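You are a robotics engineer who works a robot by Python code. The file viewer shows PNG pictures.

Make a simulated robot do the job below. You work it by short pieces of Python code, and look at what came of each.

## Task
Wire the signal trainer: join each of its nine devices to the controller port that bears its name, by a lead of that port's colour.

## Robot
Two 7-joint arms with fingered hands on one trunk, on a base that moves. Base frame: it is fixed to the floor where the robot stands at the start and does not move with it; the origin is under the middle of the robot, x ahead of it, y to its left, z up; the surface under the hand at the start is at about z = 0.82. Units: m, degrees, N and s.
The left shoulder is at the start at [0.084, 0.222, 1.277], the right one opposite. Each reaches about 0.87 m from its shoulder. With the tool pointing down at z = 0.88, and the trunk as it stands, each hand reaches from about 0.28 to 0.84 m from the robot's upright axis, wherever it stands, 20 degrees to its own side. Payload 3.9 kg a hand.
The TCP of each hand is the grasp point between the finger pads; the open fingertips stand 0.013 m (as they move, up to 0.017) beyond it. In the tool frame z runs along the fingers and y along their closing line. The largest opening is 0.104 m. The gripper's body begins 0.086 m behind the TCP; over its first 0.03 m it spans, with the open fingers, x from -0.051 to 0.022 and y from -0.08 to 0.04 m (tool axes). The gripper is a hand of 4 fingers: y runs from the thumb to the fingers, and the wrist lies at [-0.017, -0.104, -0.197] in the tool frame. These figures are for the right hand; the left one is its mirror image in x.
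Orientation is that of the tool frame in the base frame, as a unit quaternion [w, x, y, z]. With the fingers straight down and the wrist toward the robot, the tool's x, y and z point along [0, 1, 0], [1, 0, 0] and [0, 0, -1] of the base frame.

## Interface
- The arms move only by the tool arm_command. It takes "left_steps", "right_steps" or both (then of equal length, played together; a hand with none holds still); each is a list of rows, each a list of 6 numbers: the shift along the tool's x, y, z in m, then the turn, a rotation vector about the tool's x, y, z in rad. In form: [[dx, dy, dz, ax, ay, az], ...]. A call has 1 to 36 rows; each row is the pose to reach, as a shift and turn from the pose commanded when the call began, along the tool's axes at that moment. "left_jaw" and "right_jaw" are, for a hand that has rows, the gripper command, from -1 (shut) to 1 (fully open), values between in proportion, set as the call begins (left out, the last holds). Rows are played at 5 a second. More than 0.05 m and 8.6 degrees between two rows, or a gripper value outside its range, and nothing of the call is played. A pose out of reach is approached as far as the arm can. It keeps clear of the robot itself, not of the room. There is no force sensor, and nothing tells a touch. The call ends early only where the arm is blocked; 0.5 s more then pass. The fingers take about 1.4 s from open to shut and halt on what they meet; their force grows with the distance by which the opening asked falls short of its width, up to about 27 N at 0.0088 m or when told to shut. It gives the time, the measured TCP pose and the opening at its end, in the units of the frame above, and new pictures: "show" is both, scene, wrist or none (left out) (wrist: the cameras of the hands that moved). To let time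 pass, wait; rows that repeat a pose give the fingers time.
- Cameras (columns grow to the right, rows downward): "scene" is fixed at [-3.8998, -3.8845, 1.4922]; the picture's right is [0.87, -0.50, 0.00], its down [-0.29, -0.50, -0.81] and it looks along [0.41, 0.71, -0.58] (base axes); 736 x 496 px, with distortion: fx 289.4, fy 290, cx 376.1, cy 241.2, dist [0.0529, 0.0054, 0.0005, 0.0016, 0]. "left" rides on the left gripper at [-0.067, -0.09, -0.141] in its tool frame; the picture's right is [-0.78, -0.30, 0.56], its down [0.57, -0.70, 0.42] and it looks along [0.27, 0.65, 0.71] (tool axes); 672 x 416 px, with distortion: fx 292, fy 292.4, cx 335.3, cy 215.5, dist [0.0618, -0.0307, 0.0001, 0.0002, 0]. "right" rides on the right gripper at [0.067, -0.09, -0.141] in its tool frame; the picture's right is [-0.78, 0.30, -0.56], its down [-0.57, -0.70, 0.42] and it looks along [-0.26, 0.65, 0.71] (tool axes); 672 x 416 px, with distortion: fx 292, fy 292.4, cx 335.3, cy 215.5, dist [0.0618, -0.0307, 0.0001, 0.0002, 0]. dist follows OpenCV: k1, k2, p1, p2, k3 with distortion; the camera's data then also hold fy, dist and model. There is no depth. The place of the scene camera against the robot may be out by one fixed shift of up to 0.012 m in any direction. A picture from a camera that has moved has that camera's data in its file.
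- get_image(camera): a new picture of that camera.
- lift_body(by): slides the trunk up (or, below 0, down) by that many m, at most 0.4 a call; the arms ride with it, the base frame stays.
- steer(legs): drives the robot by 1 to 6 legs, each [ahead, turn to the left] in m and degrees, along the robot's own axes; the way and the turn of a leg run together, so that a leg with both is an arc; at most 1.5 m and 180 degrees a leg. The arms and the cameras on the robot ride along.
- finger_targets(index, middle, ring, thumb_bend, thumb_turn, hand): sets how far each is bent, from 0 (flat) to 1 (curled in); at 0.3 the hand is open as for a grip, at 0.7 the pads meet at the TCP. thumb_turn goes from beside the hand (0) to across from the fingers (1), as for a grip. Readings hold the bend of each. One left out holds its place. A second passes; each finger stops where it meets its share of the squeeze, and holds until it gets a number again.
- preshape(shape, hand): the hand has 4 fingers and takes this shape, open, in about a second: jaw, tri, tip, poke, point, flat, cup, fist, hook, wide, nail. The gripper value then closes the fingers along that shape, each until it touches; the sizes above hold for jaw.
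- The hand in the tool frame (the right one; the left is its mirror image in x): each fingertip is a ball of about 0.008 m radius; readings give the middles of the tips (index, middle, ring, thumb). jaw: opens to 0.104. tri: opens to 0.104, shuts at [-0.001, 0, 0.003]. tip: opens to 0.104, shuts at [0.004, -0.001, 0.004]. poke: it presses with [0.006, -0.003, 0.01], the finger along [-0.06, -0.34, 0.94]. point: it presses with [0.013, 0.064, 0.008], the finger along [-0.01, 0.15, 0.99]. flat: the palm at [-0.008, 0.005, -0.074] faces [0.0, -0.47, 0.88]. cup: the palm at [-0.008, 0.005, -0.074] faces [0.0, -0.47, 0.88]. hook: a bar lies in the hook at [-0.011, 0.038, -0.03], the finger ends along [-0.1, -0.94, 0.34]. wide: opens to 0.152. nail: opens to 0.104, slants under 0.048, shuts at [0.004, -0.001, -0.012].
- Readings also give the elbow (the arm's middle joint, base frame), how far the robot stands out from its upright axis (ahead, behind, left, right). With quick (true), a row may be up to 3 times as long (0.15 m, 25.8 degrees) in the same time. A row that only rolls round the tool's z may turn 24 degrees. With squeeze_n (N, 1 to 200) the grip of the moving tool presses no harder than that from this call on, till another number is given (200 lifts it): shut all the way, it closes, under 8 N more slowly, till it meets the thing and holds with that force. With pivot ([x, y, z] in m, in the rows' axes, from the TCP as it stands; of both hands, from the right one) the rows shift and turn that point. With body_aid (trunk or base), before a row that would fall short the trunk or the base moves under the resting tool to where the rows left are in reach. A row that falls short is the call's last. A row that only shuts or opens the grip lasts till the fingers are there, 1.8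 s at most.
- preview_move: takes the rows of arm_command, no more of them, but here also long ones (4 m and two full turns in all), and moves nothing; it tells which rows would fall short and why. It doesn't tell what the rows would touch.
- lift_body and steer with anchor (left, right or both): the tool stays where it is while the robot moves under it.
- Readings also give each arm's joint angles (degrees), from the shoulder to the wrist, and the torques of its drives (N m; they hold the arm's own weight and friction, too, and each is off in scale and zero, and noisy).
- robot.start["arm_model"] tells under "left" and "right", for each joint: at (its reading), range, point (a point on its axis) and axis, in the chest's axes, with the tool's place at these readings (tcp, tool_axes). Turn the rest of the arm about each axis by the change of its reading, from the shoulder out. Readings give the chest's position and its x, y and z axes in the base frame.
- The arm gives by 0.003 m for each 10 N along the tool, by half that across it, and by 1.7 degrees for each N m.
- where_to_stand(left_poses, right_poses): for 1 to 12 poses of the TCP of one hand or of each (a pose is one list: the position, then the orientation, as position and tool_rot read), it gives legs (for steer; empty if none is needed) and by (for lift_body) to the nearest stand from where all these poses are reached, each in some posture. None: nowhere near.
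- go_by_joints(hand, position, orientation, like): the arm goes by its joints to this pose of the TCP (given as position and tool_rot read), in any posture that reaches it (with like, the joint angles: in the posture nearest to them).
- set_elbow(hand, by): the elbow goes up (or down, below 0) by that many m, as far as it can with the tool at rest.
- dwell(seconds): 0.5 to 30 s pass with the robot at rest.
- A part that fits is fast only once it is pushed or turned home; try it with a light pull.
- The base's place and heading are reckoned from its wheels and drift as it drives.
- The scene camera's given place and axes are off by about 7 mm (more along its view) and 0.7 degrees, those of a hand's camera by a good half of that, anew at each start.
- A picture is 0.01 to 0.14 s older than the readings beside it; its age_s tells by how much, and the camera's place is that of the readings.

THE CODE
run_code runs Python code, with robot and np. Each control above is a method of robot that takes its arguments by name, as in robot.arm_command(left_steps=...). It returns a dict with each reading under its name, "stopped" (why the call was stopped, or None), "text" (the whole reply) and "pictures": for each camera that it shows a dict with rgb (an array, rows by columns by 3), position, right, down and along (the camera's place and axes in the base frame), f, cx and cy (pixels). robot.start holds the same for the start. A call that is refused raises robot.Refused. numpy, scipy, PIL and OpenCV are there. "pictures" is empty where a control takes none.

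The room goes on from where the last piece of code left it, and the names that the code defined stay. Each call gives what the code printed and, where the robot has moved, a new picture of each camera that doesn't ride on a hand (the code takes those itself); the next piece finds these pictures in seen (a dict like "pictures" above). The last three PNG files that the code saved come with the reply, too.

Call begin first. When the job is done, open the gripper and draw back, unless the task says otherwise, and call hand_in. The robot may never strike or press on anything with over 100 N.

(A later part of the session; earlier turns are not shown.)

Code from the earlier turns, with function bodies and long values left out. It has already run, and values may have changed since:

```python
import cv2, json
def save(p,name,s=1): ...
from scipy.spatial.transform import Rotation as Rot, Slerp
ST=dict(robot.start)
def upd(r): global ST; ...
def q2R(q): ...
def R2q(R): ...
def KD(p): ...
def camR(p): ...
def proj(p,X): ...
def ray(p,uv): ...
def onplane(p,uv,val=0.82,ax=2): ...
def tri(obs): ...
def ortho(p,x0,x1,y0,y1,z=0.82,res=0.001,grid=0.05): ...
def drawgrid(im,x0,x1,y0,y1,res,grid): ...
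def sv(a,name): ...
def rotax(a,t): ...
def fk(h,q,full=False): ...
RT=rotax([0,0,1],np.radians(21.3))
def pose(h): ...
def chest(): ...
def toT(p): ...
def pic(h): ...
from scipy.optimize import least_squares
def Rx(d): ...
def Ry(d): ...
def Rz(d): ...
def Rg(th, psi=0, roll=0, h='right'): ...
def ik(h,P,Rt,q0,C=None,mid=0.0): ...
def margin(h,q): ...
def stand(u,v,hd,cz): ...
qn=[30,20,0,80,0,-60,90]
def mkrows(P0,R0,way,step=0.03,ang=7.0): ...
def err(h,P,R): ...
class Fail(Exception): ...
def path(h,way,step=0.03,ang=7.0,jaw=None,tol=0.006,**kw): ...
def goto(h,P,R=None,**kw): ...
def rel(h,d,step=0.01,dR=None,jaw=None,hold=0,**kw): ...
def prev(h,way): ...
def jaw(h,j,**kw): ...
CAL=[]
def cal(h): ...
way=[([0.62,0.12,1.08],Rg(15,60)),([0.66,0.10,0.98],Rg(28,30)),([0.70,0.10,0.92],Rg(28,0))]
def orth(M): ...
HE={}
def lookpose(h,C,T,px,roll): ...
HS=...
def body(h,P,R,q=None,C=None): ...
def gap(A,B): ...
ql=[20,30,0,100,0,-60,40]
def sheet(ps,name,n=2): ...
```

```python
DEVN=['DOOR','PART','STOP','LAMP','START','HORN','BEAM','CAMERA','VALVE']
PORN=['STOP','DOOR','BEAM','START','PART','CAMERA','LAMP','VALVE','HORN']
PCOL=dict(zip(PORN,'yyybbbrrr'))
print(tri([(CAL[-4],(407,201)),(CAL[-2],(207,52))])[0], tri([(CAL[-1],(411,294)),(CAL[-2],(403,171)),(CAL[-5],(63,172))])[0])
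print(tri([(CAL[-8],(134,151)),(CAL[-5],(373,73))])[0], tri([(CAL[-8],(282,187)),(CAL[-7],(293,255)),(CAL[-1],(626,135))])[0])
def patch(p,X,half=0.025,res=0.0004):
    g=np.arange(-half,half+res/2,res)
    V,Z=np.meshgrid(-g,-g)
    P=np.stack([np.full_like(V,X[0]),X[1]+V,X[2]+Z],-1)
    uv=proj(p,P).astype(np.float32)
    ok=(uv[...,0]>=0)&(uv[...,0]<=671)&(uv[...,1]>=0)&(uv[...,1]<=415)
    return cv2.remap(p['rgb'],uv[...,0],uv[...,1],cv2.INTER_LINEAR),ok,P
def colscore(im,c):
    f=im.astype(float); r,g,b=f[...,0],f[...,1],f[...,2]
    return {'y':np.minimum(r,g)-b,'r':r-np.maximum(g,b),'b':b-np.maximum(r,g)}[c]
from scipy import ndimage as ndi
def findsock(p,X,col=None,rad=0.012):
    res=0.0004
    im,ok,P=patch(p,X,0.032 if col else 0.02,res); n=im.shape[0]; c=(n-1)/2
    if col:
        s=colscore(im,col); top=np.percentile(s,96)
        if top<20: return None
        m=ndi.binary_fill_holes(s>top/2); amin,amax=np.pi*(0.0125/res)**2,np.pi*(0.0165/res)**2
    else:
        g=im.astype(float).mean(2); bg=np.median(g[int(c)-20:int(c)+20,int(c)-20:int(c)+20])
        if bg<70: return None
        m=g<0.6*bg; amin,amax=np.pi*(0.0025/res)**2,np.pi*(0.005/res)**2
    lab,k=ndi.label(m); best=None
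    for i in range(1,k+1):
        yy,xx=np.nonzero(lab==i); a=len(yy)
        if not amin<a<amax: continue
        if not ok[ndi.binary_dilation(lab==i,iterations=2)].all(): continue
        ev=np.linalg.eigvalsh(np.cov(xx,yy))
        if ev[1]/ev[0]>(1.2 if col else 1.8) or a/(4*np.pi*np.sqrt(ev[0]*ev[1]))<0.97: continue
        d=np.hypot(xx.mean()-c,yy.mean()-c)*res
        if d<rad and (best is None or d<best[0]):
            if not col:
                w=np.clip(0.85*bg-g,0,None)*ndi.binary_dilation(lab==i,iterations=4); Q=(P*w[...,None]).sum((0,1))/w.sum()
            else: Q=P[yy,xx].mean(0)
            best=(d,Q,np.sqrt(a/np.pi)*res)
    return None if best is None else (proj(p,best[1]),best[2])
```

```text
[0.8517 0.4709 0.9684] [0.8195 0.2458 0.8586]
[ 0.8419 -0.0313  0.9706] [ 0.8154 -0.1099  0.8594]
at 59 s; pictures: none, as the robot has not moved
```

```python
def layout(x):
    u0,v0,yaw,dsp,psp,du,zd,zp=x
    D=np.array([[du,dsp*(4-i),zd] for i in range(9)]+[[0,psp*(4-i),zp] for i in range(9)])
    return D@Rz(yaw).T+[u0,v0,0]
x0=np.array([0.817,0.068,-0.7,0.101,0.0445,0.031,0.969,0.859])
COLS=[None]*9+list('yyybbbrrr')
def detect(p,S,rad=0.012):
    o={}
    for i in range(18):
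        uv=proj(p,S[i])
        if not(3<uv[0]<668 and 3<uv[1]<412): continue
        f=findsock(p,S[i],COLS[i],rad)
        if f is not None: o[i]=f
    return o
def adj(p,d):
    q=dict(p); R=camR(p); q['position']=p['position']+R@d[:3]; q['right'],q['down'],q['along']=(R@Rot.from_rotvec(d[3:]).as_matrix()).T; return q
OB=[detect(p,layout(x0)) for p in CAL]
print([len(o) for o in OB]); print(np.median([f[1] for o in OB for i,f in o.items() if i<9]),np.median([f[1] for o in OB for i,f in o.items() if i>=9]))
def resid(z):
    S=layout(z[:8]); he={'left':z[8:14],'right':z[14:20]}; out=[he['left']/([.004]*3+[.007]*3),he['right']/([.004]*3+[.007]*3)]
    for k,(p,o) in enumerate(zip(CAL,OB)):
        d=z[20+6*k:26+6*k]; out.append(d/([.0008]*3+[.0015]*3)); q=adj(p,he[p['h']]+d)
        if o: out.append(((proj(q,S[list(o)])-np.array([f[0] for f in o.values()]))/0.2).ravel())
    return np.concatenate(out)
z0=np.r_[x0,np.zeros(12+6*len(CAL))]
sol=least_squares(resid,z0,loss='soft_l1',x_scale='jac'); z=sol.x
print(z[:8]); print(z[8:14],z[14:20]); print(z[20:].reshape(-1,6)*1000)
S=layout(z[:8]); HEC={'left':z[8:14],'right':z[14:20]}
for k,(p,o) in enumerate(zip(CAL,OB)):
    q=adj(p,HEC[p['h']]+z[20+6*k:26+6*k])
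    if o: e=proj(q,S[list(o)])-np.array([f[0] for f in o.values()]); print(k,p['h'],np.round(np.linalg.norm(e,axis=1),2))
```

```text
[2, 9, 12, 15, 10, 9, 13, 11, 11, 8, 12, 13, 12]
0.0034888637187009976 0.014241735158048649
[ 0.8166  0.0676 -0.3013  0.1     0.044   0.0351  0.9654  0.8605]
[ 0.0014 -0.001   0.003  -0.0032  0.0058  0.0007] [-0.0016 -0.0038  0.0039 -0.0059 -0.0044  0.0025]
[[-0.3075  0.1414  0.1862 -0.3553 -0.451  -0.3906]
 [ 0.1784  0.6907 -0.1607 -0.2102  0.1467 -0.9912]
 [-0.1143 -0.4943 -0.7237  0.468  -1.1601  1.1752]
 [ 0.7245  0.3335 -0.9276 -0.9469  0.7749 -0.5949]
 [-0.438   0.054   0.6873  0.144   0.307  -0.3183]
 [-0.0506 -0.1963  0.1265 -1.0913  0.0467  2.218 ]
 [-0.1695  0.1868 -0.0269  0.1012  0.2284  0.2121]
 [-0.6477 -0.8574  0.5692  0.7776 -0.2569 -1.1631]
 [ 0.537   0.0192  0.3598  0.3097 -0.4248  0.3506]
 [ 0.0093  1.2488 -0.1484 -0.5219  0.1946 -0.0686]
 [ 0.7045 -0.2449  0.7711  0.9535 -0.6933  0.1467]
 [-0.1053 -0.1079 -0.2657 -0.5147  0.7895  0.6907]
 [-0.0944 -0.6665 -0.2553  0.4024  0.3861 -0.3011]]
0 left [0.08 0.07]
1 right [0.08 0.04 0.04 0.03 0.04 0.07 0.03 0.05 0.06]
2 right [0.11 0.02 0.02 0.07 0.02 0.07 0.03 0.03 0.09 0.04 0.03 0.02]
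3 right [0.07 0.04 0.06 0.01 0.11 0.05 0.04 0.02 0.02 0.02 0.02 0.05 0.08 0.06 0.07]
4 right [0.05 0.08 0.05 0.04 0.07 0.03 0.05 0.05 0.04 0.03]
5 right [0.11 0.03 0.07 0.06 0.02 0.03 0.04 0.07 0.06]
6 right [0.03 0.04 0.04 0.01 0.02 0.04 0.04 0.01 0.01 0.03 0.03 0.02 0.05]
7 right [0.08 0.06 0.15 0.02 0.03 0.02 0.03 0.05 0.08 0.07 0.07]
8 right [0.12 0.05 0.02 0.06 0.1  0.02 0.01 0.02 0.11 0.06 0.07]
9 left [0.04 0.08 0.05 0.09 0.02 0.02 0.01 0.03]
10 left [0.02 0.07 0.04 0.09 0.01 0.03 0.04 0.02 0.02 0.04 0.02 0.03]
11 left [0.07 0.03 0.09 0.07 0.03 0.02 0.04 0.04 0.05 0.04 0.03 0.04 0.06]
12 left [0.07 0.03 0.03 0.02 0.03 0.01 0.04 0.01 0.01 0.04 0.04 0.03]
at 59 s; pictures: none, as the robot has not moved
```

```python
SOCK=layout([0.82,0.067,0,0.1,0.044,0.035,0.965,0.86])
RT0=RT.copy()
Rc_=Rz(-z[2]); tT=np.array([0.82,0.067,0.86])-Rc_@np.array([z[0],z[1],z[7]]); RT=Rc_@RT0
def pose(h): return RT@np.array(ST[h+'_position'],float)+tT, RT@q2R(ST[h+'_tool_rot'])
def chest(): return RT@np.array(ST['chest position'])+tT,RT@np.array(ST['chest axes']).T
def toT(p):
    p=dict(p)
    for k in('position','right','down','along'): p[k]=RT@np.array(p[k])
    p['position']=p['position']+tT
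    p['right'],p['down'],p['along']=orth(camR(p)).T
    return p
def pic(h):
    p=adj(toT(robot.get_image(camera=h)['pictures'][h]),HEC[h]); p['h']=h; p['tcp']=pose(h); return p
def loc(p,rad=0.008,verbose=False,sig=(.001,.0017)):
    o=detect(p,SOCK,rad)
    if not o: 
        p=dict(p); p['n']=0; p['obs']={}; return p
    U=np.array([f[0] for f in o.values()]); X=SOCK[list(o)]
    s=least_squares(lambda d:np.r_[d/([sig[0]]*3+[sig[1]]*3),((proj(adj(p,d),X)-U)/0.15).ravel()],np.zeros(6),loss='soft_l1',x_scale=1e-3)
    q=adj(p,s.x); q['n']=len(o); q['obs']=o; q['d']=s.x
    if verbose: print(p['h'],'loc',list(o),s.x*1000,'res %.2f'%np.abs(proj(q,X)-U).max())
    return q
C2=[]
for k,p in enumerate(CAL):
    q=adj(p,HEC[p['h']]+z[20+6*k:26+6*k])
    for kk in('position','right','down','along'): q[kk]=Rc_@q[kk]
    q['position']=q['position']+tT; C2.append(q)
# nominal camera mounts, corrected
HE={'left':(np.array([-0.067,-0.0895,-0.141]),HE['left'][1]),'right':(np.array([0.067,-0.0895,-0.141]),HE['right'][1])}
HEK={h:(HE[h][0]+HE[h][1]@HEC[h][:3],HE[h][1]@Rot.from_rotvec(HEC[h][3:]).as_matrix()) for h in HE}
print(HEK)
ims=[ortho(C2[k],0.64,0.73,0.13,0.23,z=0.8275,res=0.0002,grid=0.01) for k in (3,7,8,11,12,2)]
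sheet(ims,'a.png',3)
def crop(p,c,w=40,s=8):
    M=np.array([[s,0,-(c[0]-w)*s+0.0],[0,s,-(c[1]-w)*s+0.0]],float)
    return cv2.warpAffine(p['rgb'],M,(2*w*s,2*w*s),flags=cv2.INTER_CUBIC)
sheet([crop(C2[12],(630,340)),crop(C2[8],(62,373)),crop(C2[9],(445,385)),crop(C2[3],(225,380))],'b.png')
```

```text
{'left': (array([-0.0679, -0.0873, -0.1385]), array([[-0.7768,  0.573 ,  0.2612],
       [-0.3031, -0.7038,  0.6425],
       [ 0.552 ,  0.4199,  0.7204]])), 'right': (array([ 0.0694, -0.0848, -0.139 ]), array([[-0.7794, -0.5681, -0.2641],
       [ 0.2963, -0.7057,  0.6436],
       [-0.552 ,  0.4234,  0.7183]]))}
at 59 s; pictures: a.png, b.png
```

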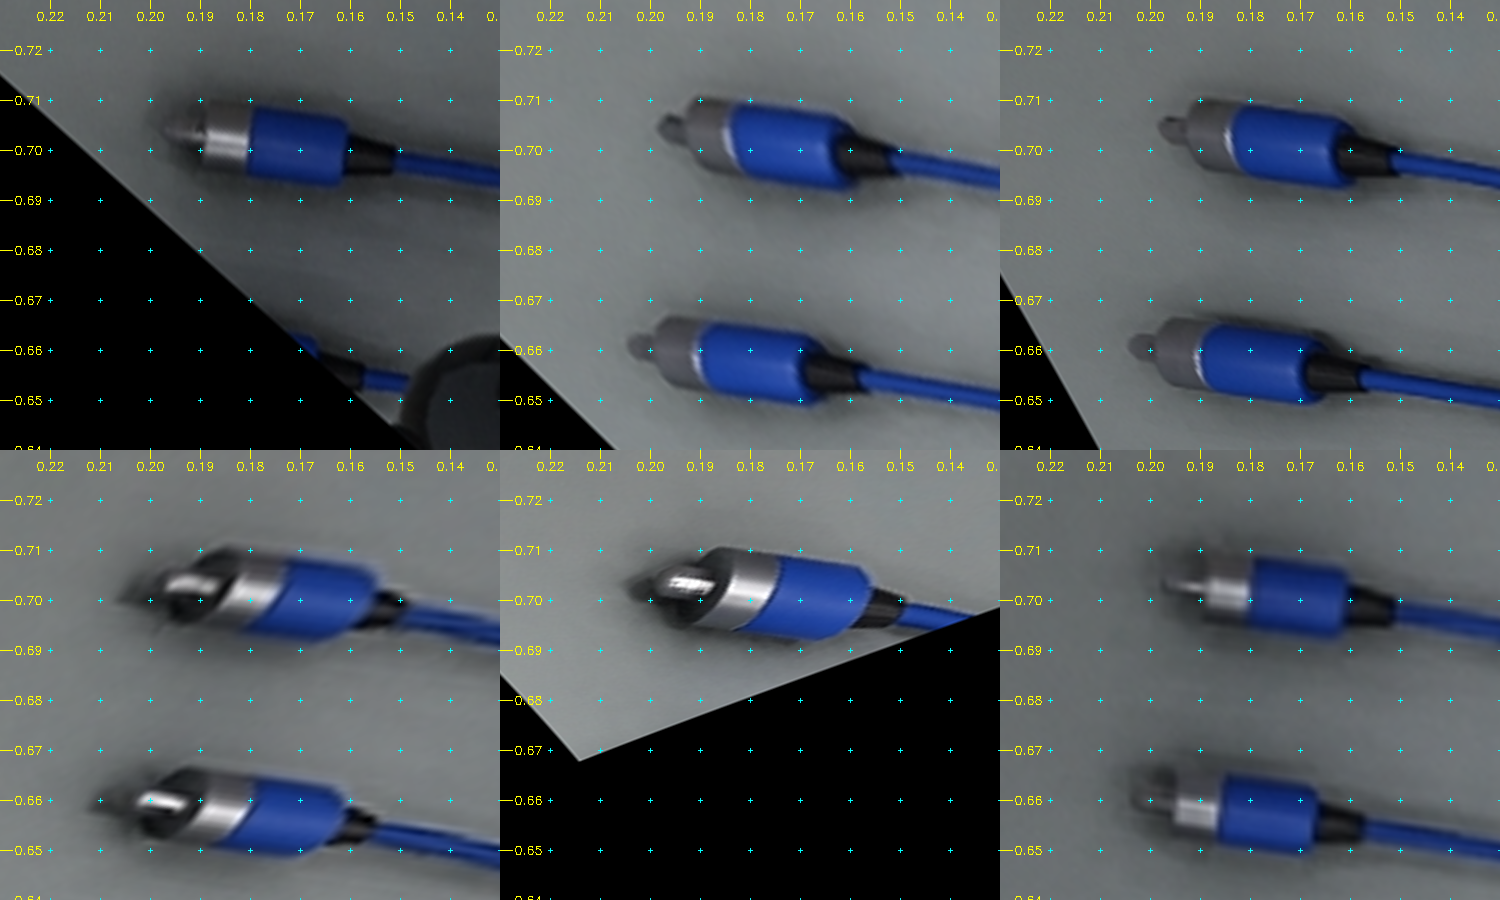

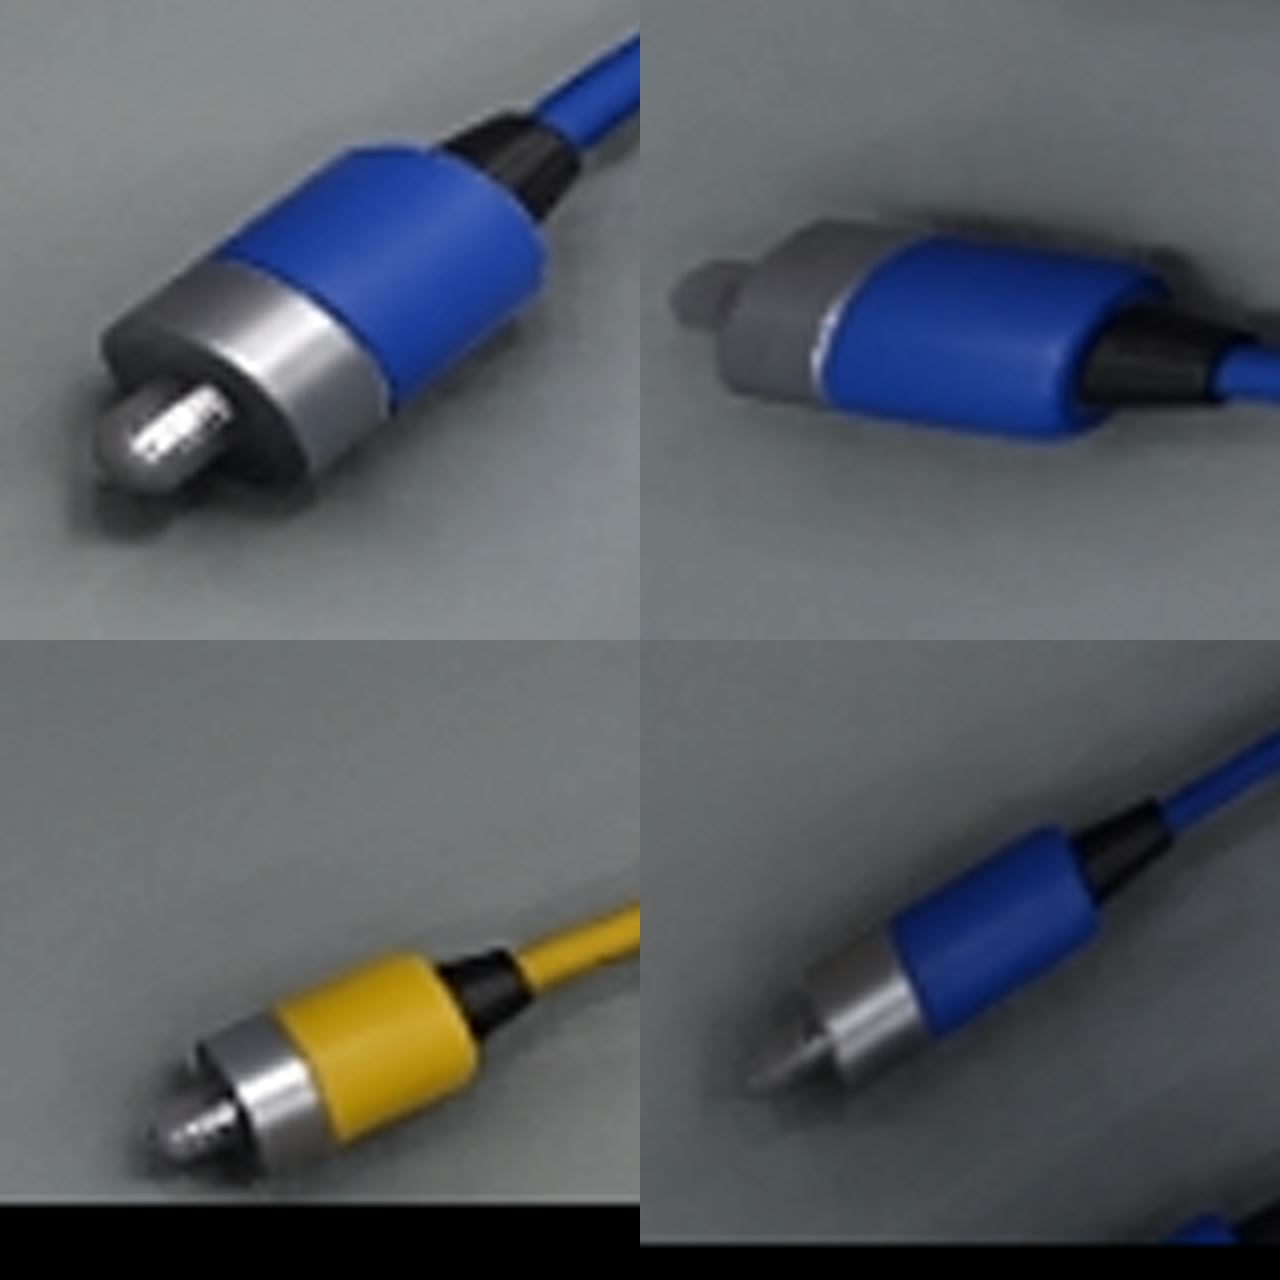

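```python
for tt in (1.0,0.94,0.88,0.82):
    for b in (0.56,0.645):
        r=upd(robot.finger_targets(index=b,middle=0.95,ring=0.95,thumb_bend=b,thumb_turn=tt,hand='right'))
        print(tt,b,r['right_bend'],r['right_fingertips'][0],r['right_fingertips'][3],r['right_width'],r['right_shape'])
print(r['right_fingertips'])
sheet([pic('right'),pic('left')],'a.png')
```

```text
1.0 0.56 [0.38, 0.95, 0.95, 0.53, 1.0] [0.0114, 0.0432, 0.0071] [-0.0002, -0.0262, 0.0029] 0.0569 fingers
1.0 0.645 [0.61, 0.95, 0.95, 0.63, 1.0] [0.0079, 0.0179, 0.0055] [0.0002, -0.0155, 0.0031] 0.0203 fingers
0.94 0.56 [0.56, 0.95, 0.95, 0.57, 0.95] [0.0086, 0.0257, 0.0036] [0.0078, -0.0285, 0.0038] 0.0391 fingers
0.94 0.645 [0.64, 0.95, 0.95, 0.64, 0.96] [0.0079, 0.0151, 0.0045] [0.0064, -0.0182, 0.0049] 0.0178 fingers
0.88 0.56 [0.56, 0.95, 0.95, 0.55, 0.89] [0.0098, 0.0265, 0.0038] [0.0165, -0.0283, 0.0035] 0.0396 fingers
0.88 0.645 [0.64, 0.95, 0.95, 0.62, 0.9] [0.0079, 0.0152, 0.0037] [0.0145, -0.0193, 0.0033] 0.0199 fingers
0.82 0.56 [0.56, 0.95, 0.95, 0.55, 0.83] [0.0078, 0.0262, 0.0046] [0.0247, -0.0306, 0.0025] 0.0424 fingers
0.82 0.645 [0.64, 0.95, 0.95, 0.65, 0.84] [0.0079, 0.0146, 0.0039] [0.0233, -0.0186, 0.0032] 0.0225 fingers
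[[0.0079, 0.0146, 0.0039], [-0.0111, -0.0109, -0.048], [-0.0289, -0.0139, -0.0532], [0.0233, -0.0186, 0.0032]]
at 67 s; pictures: scene, a.png
```

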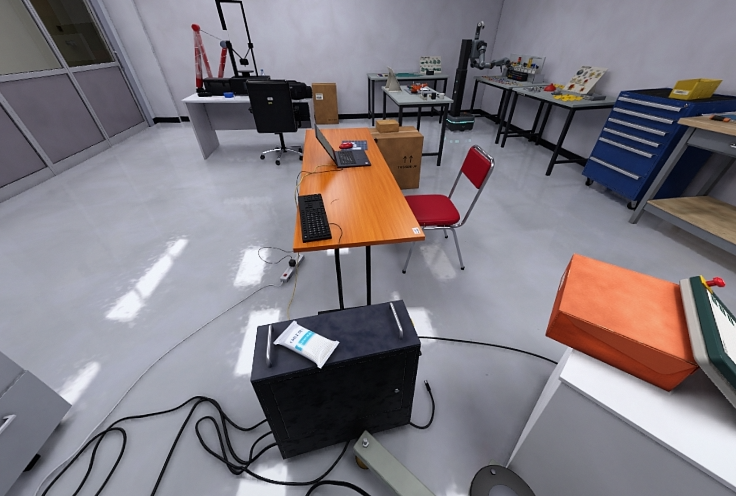

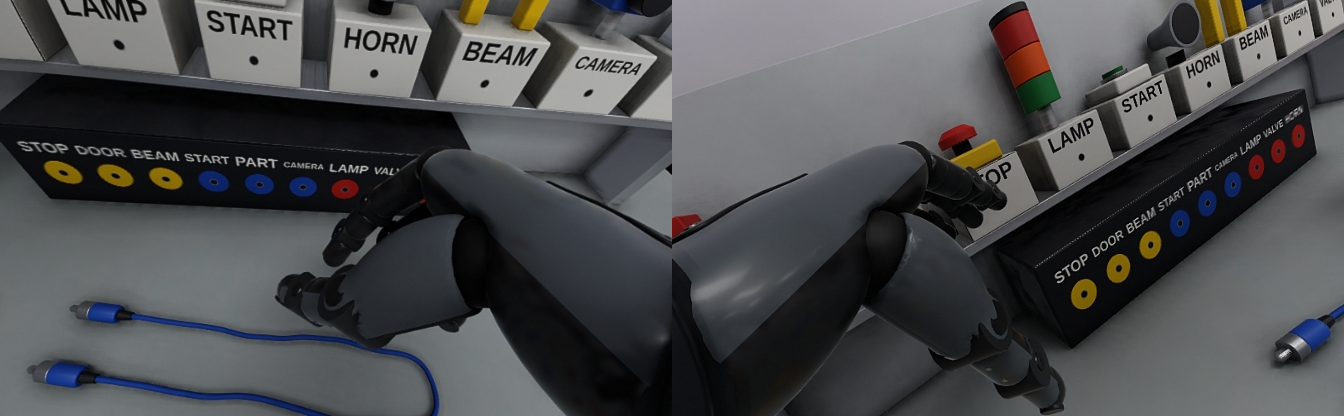

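```python
TT=0.935
def fing(b,h='right',bt=None):
    return upd(robot.finger_targets(index=b,middle=0.95,ring=0.95,thumb_bend=b if bt is None else bt,thumb_turn=TT,hand=h))
G={'right':np.array([0.0078,-0.0015,0.004]),'left':np.array([-0.0078,-0.0015,0.004])}
TH=28
def gpose(X,psi,th=TH,roll=0,h='right'):
    R=Rg(th,psi,roll,h); return np.array(X,float)-R@G[h],R
def basis(a):
    a=a/np.linalg.norm(a); e=np.cross([0,0,1.],a); e/=np.linalg.norm(e); return a,e,np.cross(a,e)
ang_=np.linspace(0,2*np.pi,40,endpoint=False)
# profile along the axis, origin = body centre
RB=0.007
PARTS=[(5,[(-0.04,.002),(-0.0195,.002)]),(4,[(-0.0195,.0028),(-0.0095,.0042)]),(3,[(-0.0095,RB-.0007),(-0.0088,RB),(0.0095,RB)]),(2,[(0.0095,RB),(0.0185,RB)]),(1,[(0.0185,.003),(0.0245,.003),(0.026,.0026),(0.0271,.0015),(0.0275,.0002)])]
def hulls(p,X,a):
    a,e,f=basis(a); circ=np.outer(np.cos(ang_),e)+np.outer(np.sin(ang_),f); out=[]
    sc=(p['position']-X)@a
    for lab,pr_ in PARTS:
        pts=np.vstack([X+a*s+circ*r for s,r in pr_]); uv=proj(p,pts)
        out.append((abs((pr_[0][0]+pr_[-1][0])/2-sc),lab,cv2.convexHull(uv.astype(np.float32))[:,0]))
    out.sort(key=lambda t:-t[0]); return [(l,u) for _,l,u in out]
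def render(p,X,a,c,w,s=6):
    im=np.zeros((2*w*s,2*w*s),np.uint8)
    for lab,uv in hulls(p,X,a):
        q=((uv-(np.array(c)-w)+0.5)*s-0.5)*16
        cv2.fillConvexPoly(im,np.round(q).astype(np.int32),lab,8,4)
    return im
def sub(im,c,w):
    return cv2.copyMakeBorder(im,200,200,200,200,cv2.BORDER_CONSTANT)[c[1]-w+200:c[1]+w+200,c[0]-w+200:c[0]+w+200]
def overlay(p,X,a,w=40,size=480,c=None,marks=()):
    c=np.round(proj(p,X)).astype(int) if c is None else c; s=size//(2*w)
    im=cv2.resize(sub(p['rgb'],c,w),None,fx=s,fy=s,interpolation=cv2.INTER_CUBIC)
    im=(255*(im/255.)**0.75).astype(np.uint8)
    lab=render(p,X,a,c,w,s); lab[lab==5]=0
    e=(lab!=np.roll(lab,1,0))|(lab!=np.roll(lab,1,1)); yy,xx=np.indices(e.shape); im[e&((xx//3+yy//3)%2==0)]=(0,255,0)
    for m in marks:
        for uv in proj(p,np.atleast_2d(m)): cv2.circle(im,tuple(np.round((uv-(c-w)+.5)*s-.5).astype(int)),1,(255,0,255),-1)
    return cv2.copyMakeBorder(im,0,size-im.shape[0],0,size-im.shape[1],cv2.BORDER_CONSTANT)
def chroma(im,col): return colscore(im,col)/(im.astype(float).max(2)+12)
def dirv(psi,el=0): return np.array([np.cos(np.radians(psi))*np.cos(np.radians(el)),np.sin(np.radians(psi))*np.cos(np.radians(el)),np.sin(np.radians(el))])
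def fit_table(ps,X0,psi0,col,free_z=False):
    X0=np.array([X0[0],X0[1],X0[2] if len(X0)>2 else 0.827]); 
    # coarse: nearest thick colour blob
    p=ps[0]; im=ortho(p,X0[0]-.03,X0[0]+.03,X0[1]-.03,X0[1]+.03,X0[2],0.0005,0)
    m=ndi.binary_opening(chroma(im,col)>0.3,cv2.getStructuringElement(cv2.MORPH_ELLIPSE,(19,19))); lab,k=ndi.label(m)
    cs=[np.array(ndi.center_of_mass(lab==i)) for i in range(1,k+1)]
    if not cs: raise Fail('no plug seen')
    c=min(cs,key=lambda c:np.hypot(*(c-60))); X0[:2]+=0.03-c*0.0005
    D=[]
    for p in ps:
        c=np.round(proj(p,X0)).astype(int); w=int(292*0.03/np.linalg.norm(p['position']-X0))+3
        ch=chroma(sub(p['rgb'],c,w),col); top=np.median(ch[w-2:w+3,w-2:w+3]); D.append((p,c,w,np.clip(ch/top,0,1)))
    def un(x): return X0+np.array([x[0],x[1],x[3] if free_z else 0])*1e-3, dirv(psi0+x[2]*3,x[4]*3 if free_z else 0)
    def res(x,sg):
        X,a=un(x); o=[]
        for p,c,w,ch in D:
            lab=render(p,X,a,c,w,4); m=cv2.resize(((lab==3)*1.+(lab==5)*0.6).astype(np.float32),(2*w,2*w),interpolation=cv2.INTER_AREA)
            o.append(cv2.GaussianBlur(cv2.GaussianBlur(m,(0,0),0.8)-ch.astype(np.float32),(0,0),sg).ravel())
        return np.concatenate(o)
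    x=np.zeros(5 if free_z else 3)
    for sg in (2.5,1.0,0.5):
        for it in range(6):
            r0=res(x,sg); J=np.array([(res(x+d,sg)-res(x-d,sg))/0.6 for d in np.eye(len(x))*0.3]).T
            dx=-np.linalg.solve(J.T@J+1e-3*np.eye(len(x)),J.T@r0); x+=np.clip(dx,-3,3)
            if np.abs(dx).max()<0.03: break
    X,a=un(x); return X,a,np.degrees(np.arctan2(a[1],a[0]))
X,a,ps_=fit_table([C2[k] for k in (3,7,8,11,12)],(0.70,0.17),83,'b',True); print(X,a,ps_)
sheet([overlay(C2[k],X,a,30) for k in (3,7,8,11,12,2)],'a.png',3)
fing(0.57)
P,R_=lookpose('left',[0.56,0.80,1.0],[0.72,0.53,0.85],(480,220),0); goto('left',P,R_)
goto('right',*gpose([0.70,0.3,0.95],90)); goto('right',*gpose([0.735,0.53,0.90],88)); print(ST['right_joint angles'])
pr=loc(pic('right'),verbose=True); pl=loc(pic('left'),verbose=True); save(pr,'r.png',2); save(pl,'l.png',2)
```

```text
[0.7008 0.1706 0.8265] [0.1298 0.9915 0.0137] 82.54413770570879
[16.3, 12.3, -42.3, 100.1, 3.1, -60.4, 65.6]
right loc [0, 1] [ 0.1493 -0.8758 -0.5582  0.7132 -0.1209  0.9295] res 0.06
left loc [0, 11] [-0.5241 -0.0802 -0.1931 -0.2909 -0.2649  0.6695] res 0.04
at 76 s; pictures: scene, a.png, r.png, l.png
```

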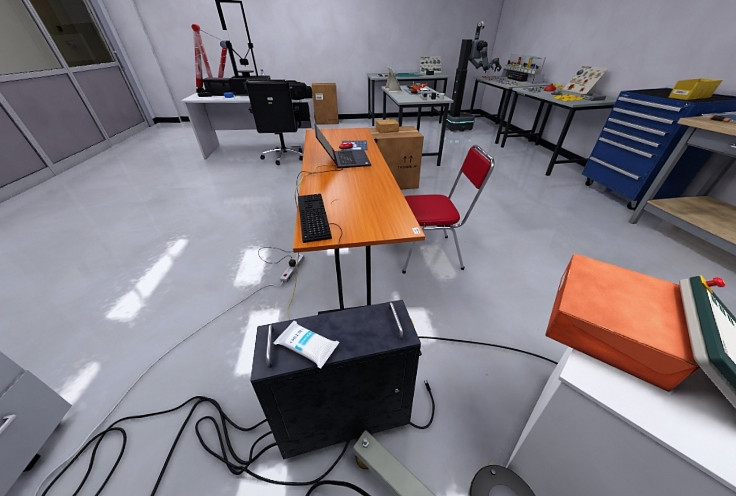

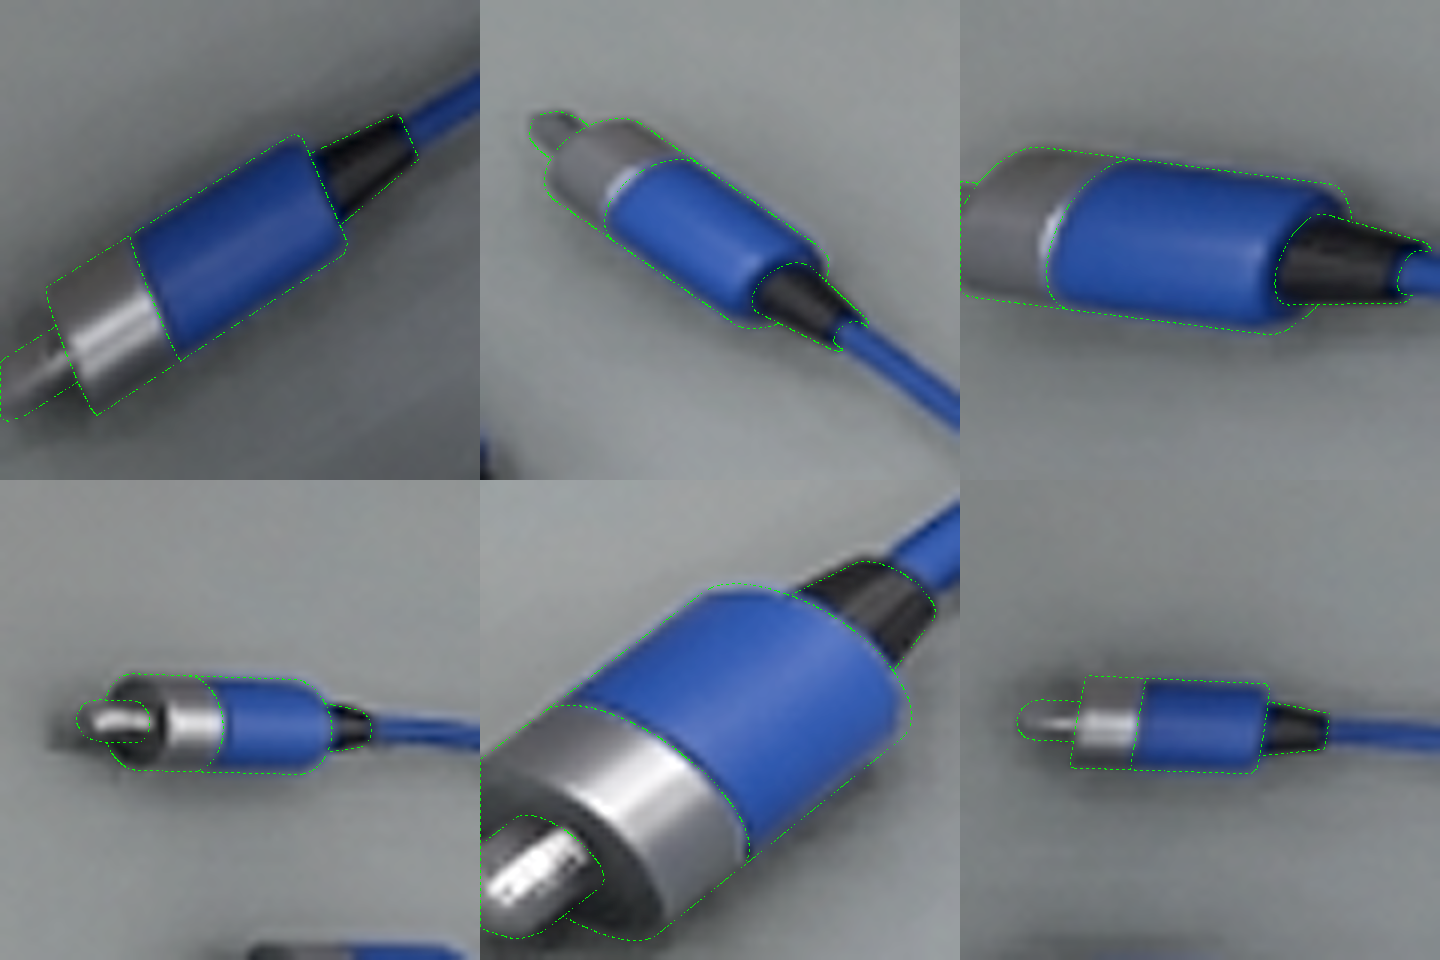

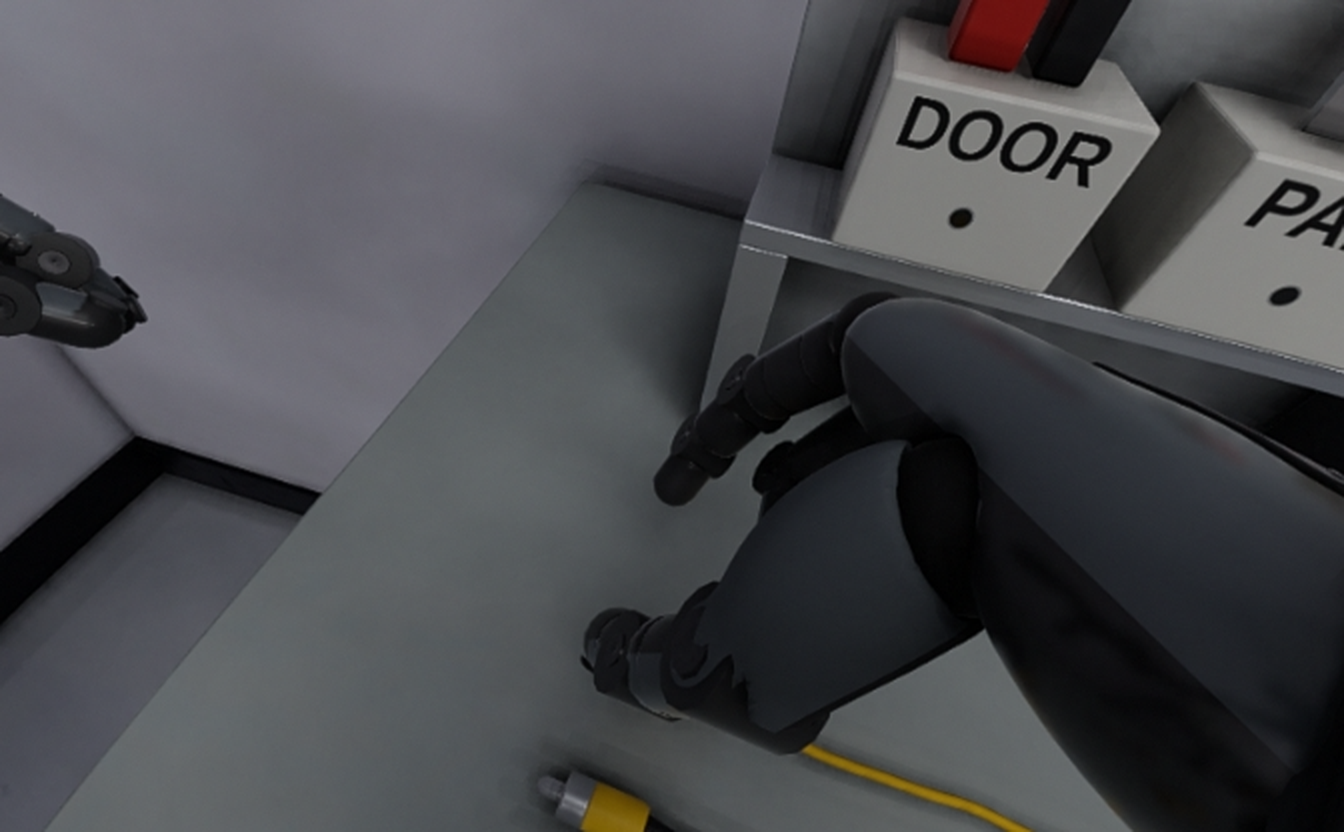

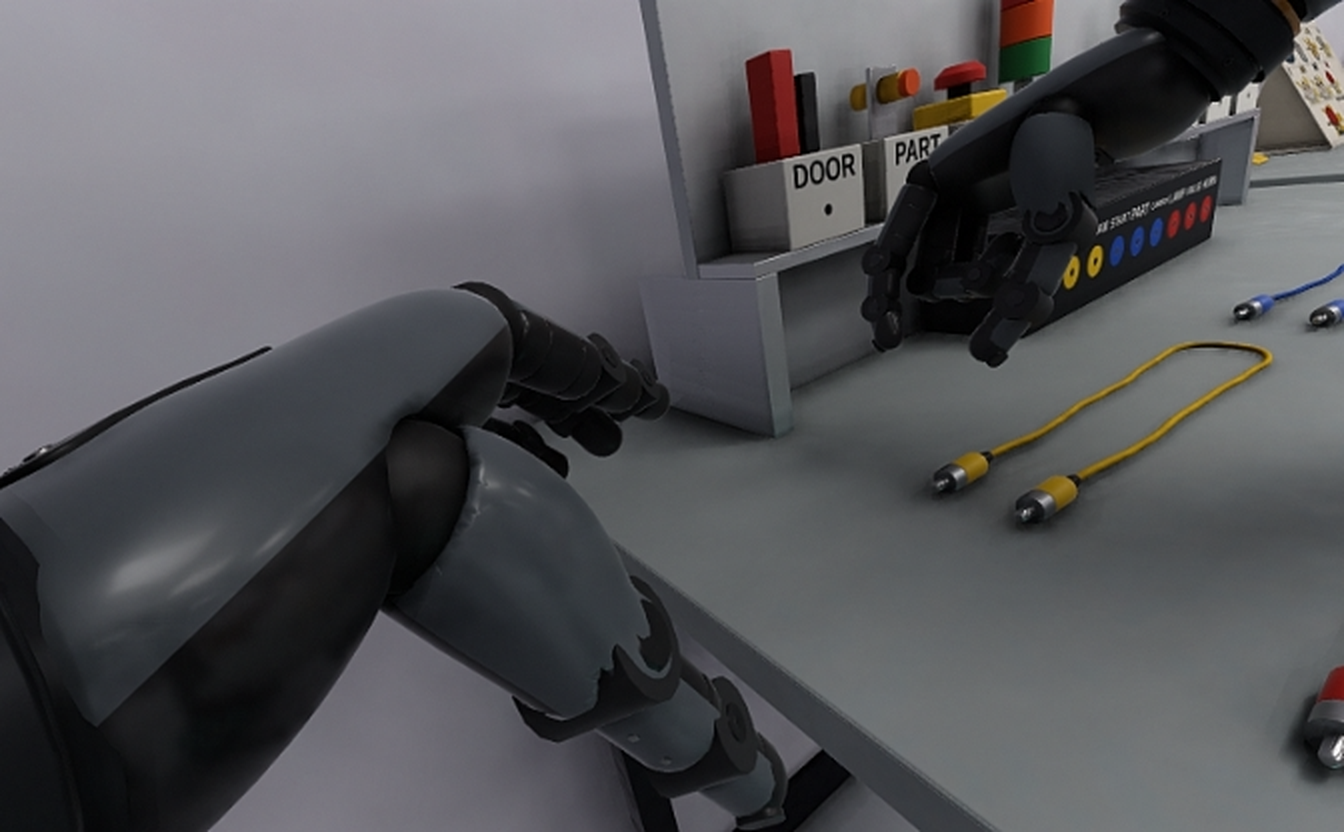

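```python
def tcp_from(p):
    h=p['h']; Rt=camR(p)@HEK[h][1].T; return p['position']-Rt@HEK[h][0],Rt
goto('right',*gpose([0.74,0.47,0.875],88))
pr=loc(pic('right'),verbose=True)
X,a,psi=fit_table([pr,pl],(0.735,0.532),86,'y',True); print(X,a,psi)
X,a,psi=fit_table([pr],(0.735,0.532,0.8268),86,'y'); print(X,a,psi)
o1=[overlay(pr,X,a,40),overlay(pl,X,a,40)]
goto('right',*gpose(X+[0,0,0.025],psi))
goto('right',*gpose([X[0],X[1],0.834],psi),step=0.01)
pr=loc(pic('right'),verbose=True); pl=loc(pic('left'),verbose=True)
P,R_=tcp_from(pr); print(P+R_@G['right'], pose('right')[0]+R_@G['right'],ST['right_fingertips'])
def tips(h='right',pr=None):
    P,R_=pose(h) if pr is None else tcp_from(pr); return np.array(ST[h+'_fingertips'])@R_.T+P
print(tips('right',pr))
sheet(o1+[overlay(pr,X,a,80,marks=tips('right',pr)),overlay(pl,X,a,80,marks=tips('right',pr))],'a.png'); save(pl,'l.png',2)
```

```text
right loc [0, 1] [-0.7019 -1.484  -0.2048  0.3888 -0.0352 -0.831 ] res 0.02
[0.7276 0.5178 0.8266] [ 0.0739  0.997  -0.0229] 85.76317305109859
[0.7275 0.5178 0.8268] [0.0539 0.9985 0.    ] 86.90767313989468
left loc [0, 1, 2, 3, 4] [-0.4913 -0.1944 -0.0116 -0.2448 -0.3518  0.7196] res 0.04
[0.7267 0.5187 0.8325] [0.7271 0.5201 0.8341] [[0.0093, 0.0261, 0.0032], [-0.0111, -0.0109, -0.048], [-0.0289, -0.0139, -0.0532], [0.0092, -0.0289, 0.0037]]
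[[0.7543 0.5181 0.8339]
 [0.715  0.4781 0.8695]
 [0.711  0.4602 0.8657]
 [0.6994 0.5213 0.8334]]
at 80 s; pictures: scene, a.png, l.png
```

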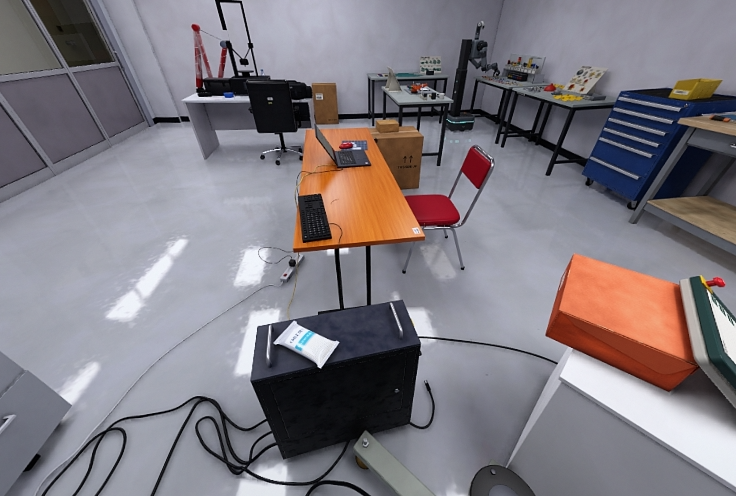

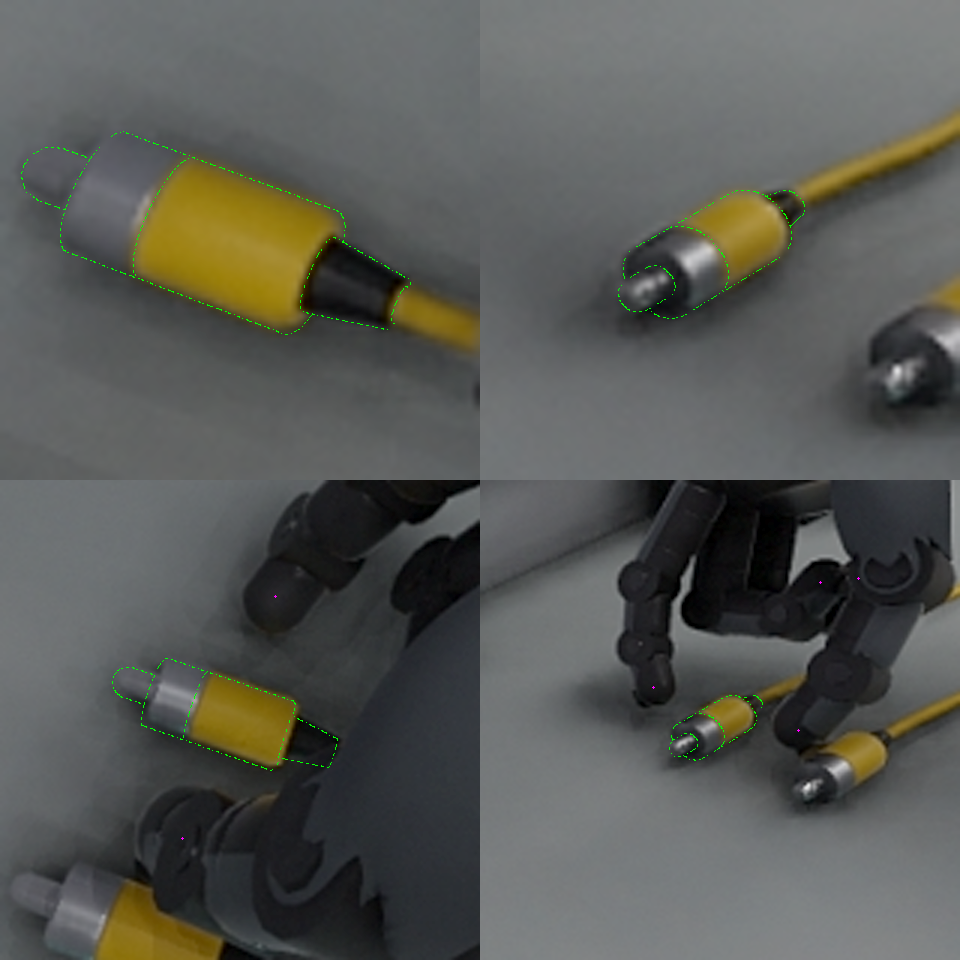

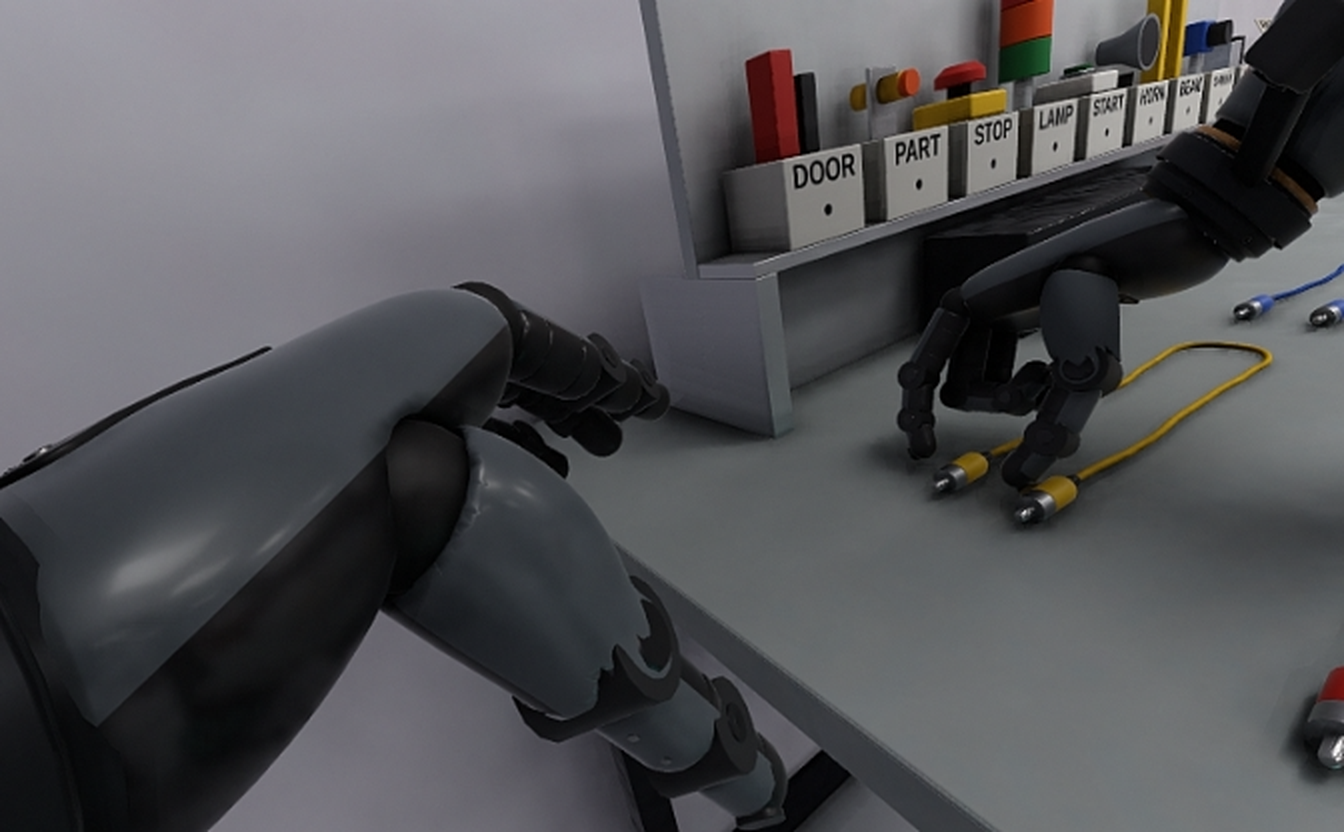

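```python
fing(0.61); print(ST['right_width'],ST['right_fingertips'])
rel('right',[0.0005,-0.0015,-0.0055],step=0.003)
pr=loc(pic('right')); pl=loc(pic('left')); print(tips('right',pr)[[0,3]]); print(ST['right_joint torques'])
o1=[overlay(pr,X,a,48,marks=tips('right',pr)),overlay(pl,X,a,40,marks=tips('right',pr))]
fing(0.85); print(ST['right_width'],ST['right_fingertips'],ST['right_bend'])
pr=loc(pic('right')); pl=loc(pic('left')); print(tips('right',pr)[[0,3]])
o2=[overlay(pr,X,a,48,marks=tips('right',pr)),overlay(pl,X,a,40,marks=tips('right',pr))]
rel('right',[0,0,0.03],step=0.008); print(ST['right_width'],ST['right_fingertips'],ST['right_bend'])
pr=loc(pic('right')); pl=loc(pic('left')); X1=X+[0,0,0.03]
o3=[overlay(pr,X1,a,48,marks=tips('right',pr)),overlay(pl,X1,a,40,marks=tips('right',pr))]
sheet([o1[0],o2[0],o3[0],o1[1],o2[1],o3[1]],'a.png',3)
```

```text
0.0268 [[0.0092, 0.0203, 0.0036], [-0.0111, -0.0109, -0.048], [-0.0289, -0.0139, -0.0532], [0.0091, -0.0215, 0.0038]]
[[0.7496 0.5159 0.8294]
 [0.7066 0.5179 0.83  ]]
[9.84, -2.37, 2.26, 6.72, -1.09, 0.44, -0.13]
0.0066 [[0.0066, 0.0034, -0.0017], [-0.0111, -0.0109, -0.048], [-0.0289, -0.0139, -0.0532], [0.0055, -0.0182, 0.0049]] [0.73, 0.95, 0.95, 0.69, 0.97]
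[[0.732  0.5136 0.8362]
 [0.7105 0.5169 0.8299]]
0.0 [[0.0067, -0.0032, -0.0048], [-0.0111, -0.0109, -0.048], [-0.0289, -0.0139, -0.0532], [0.009, -0.0131, 0.0046]] [0.76, 0.95, 0.95, 0.7, 0.96]
at 85 s; pictures: scene, a.png
```

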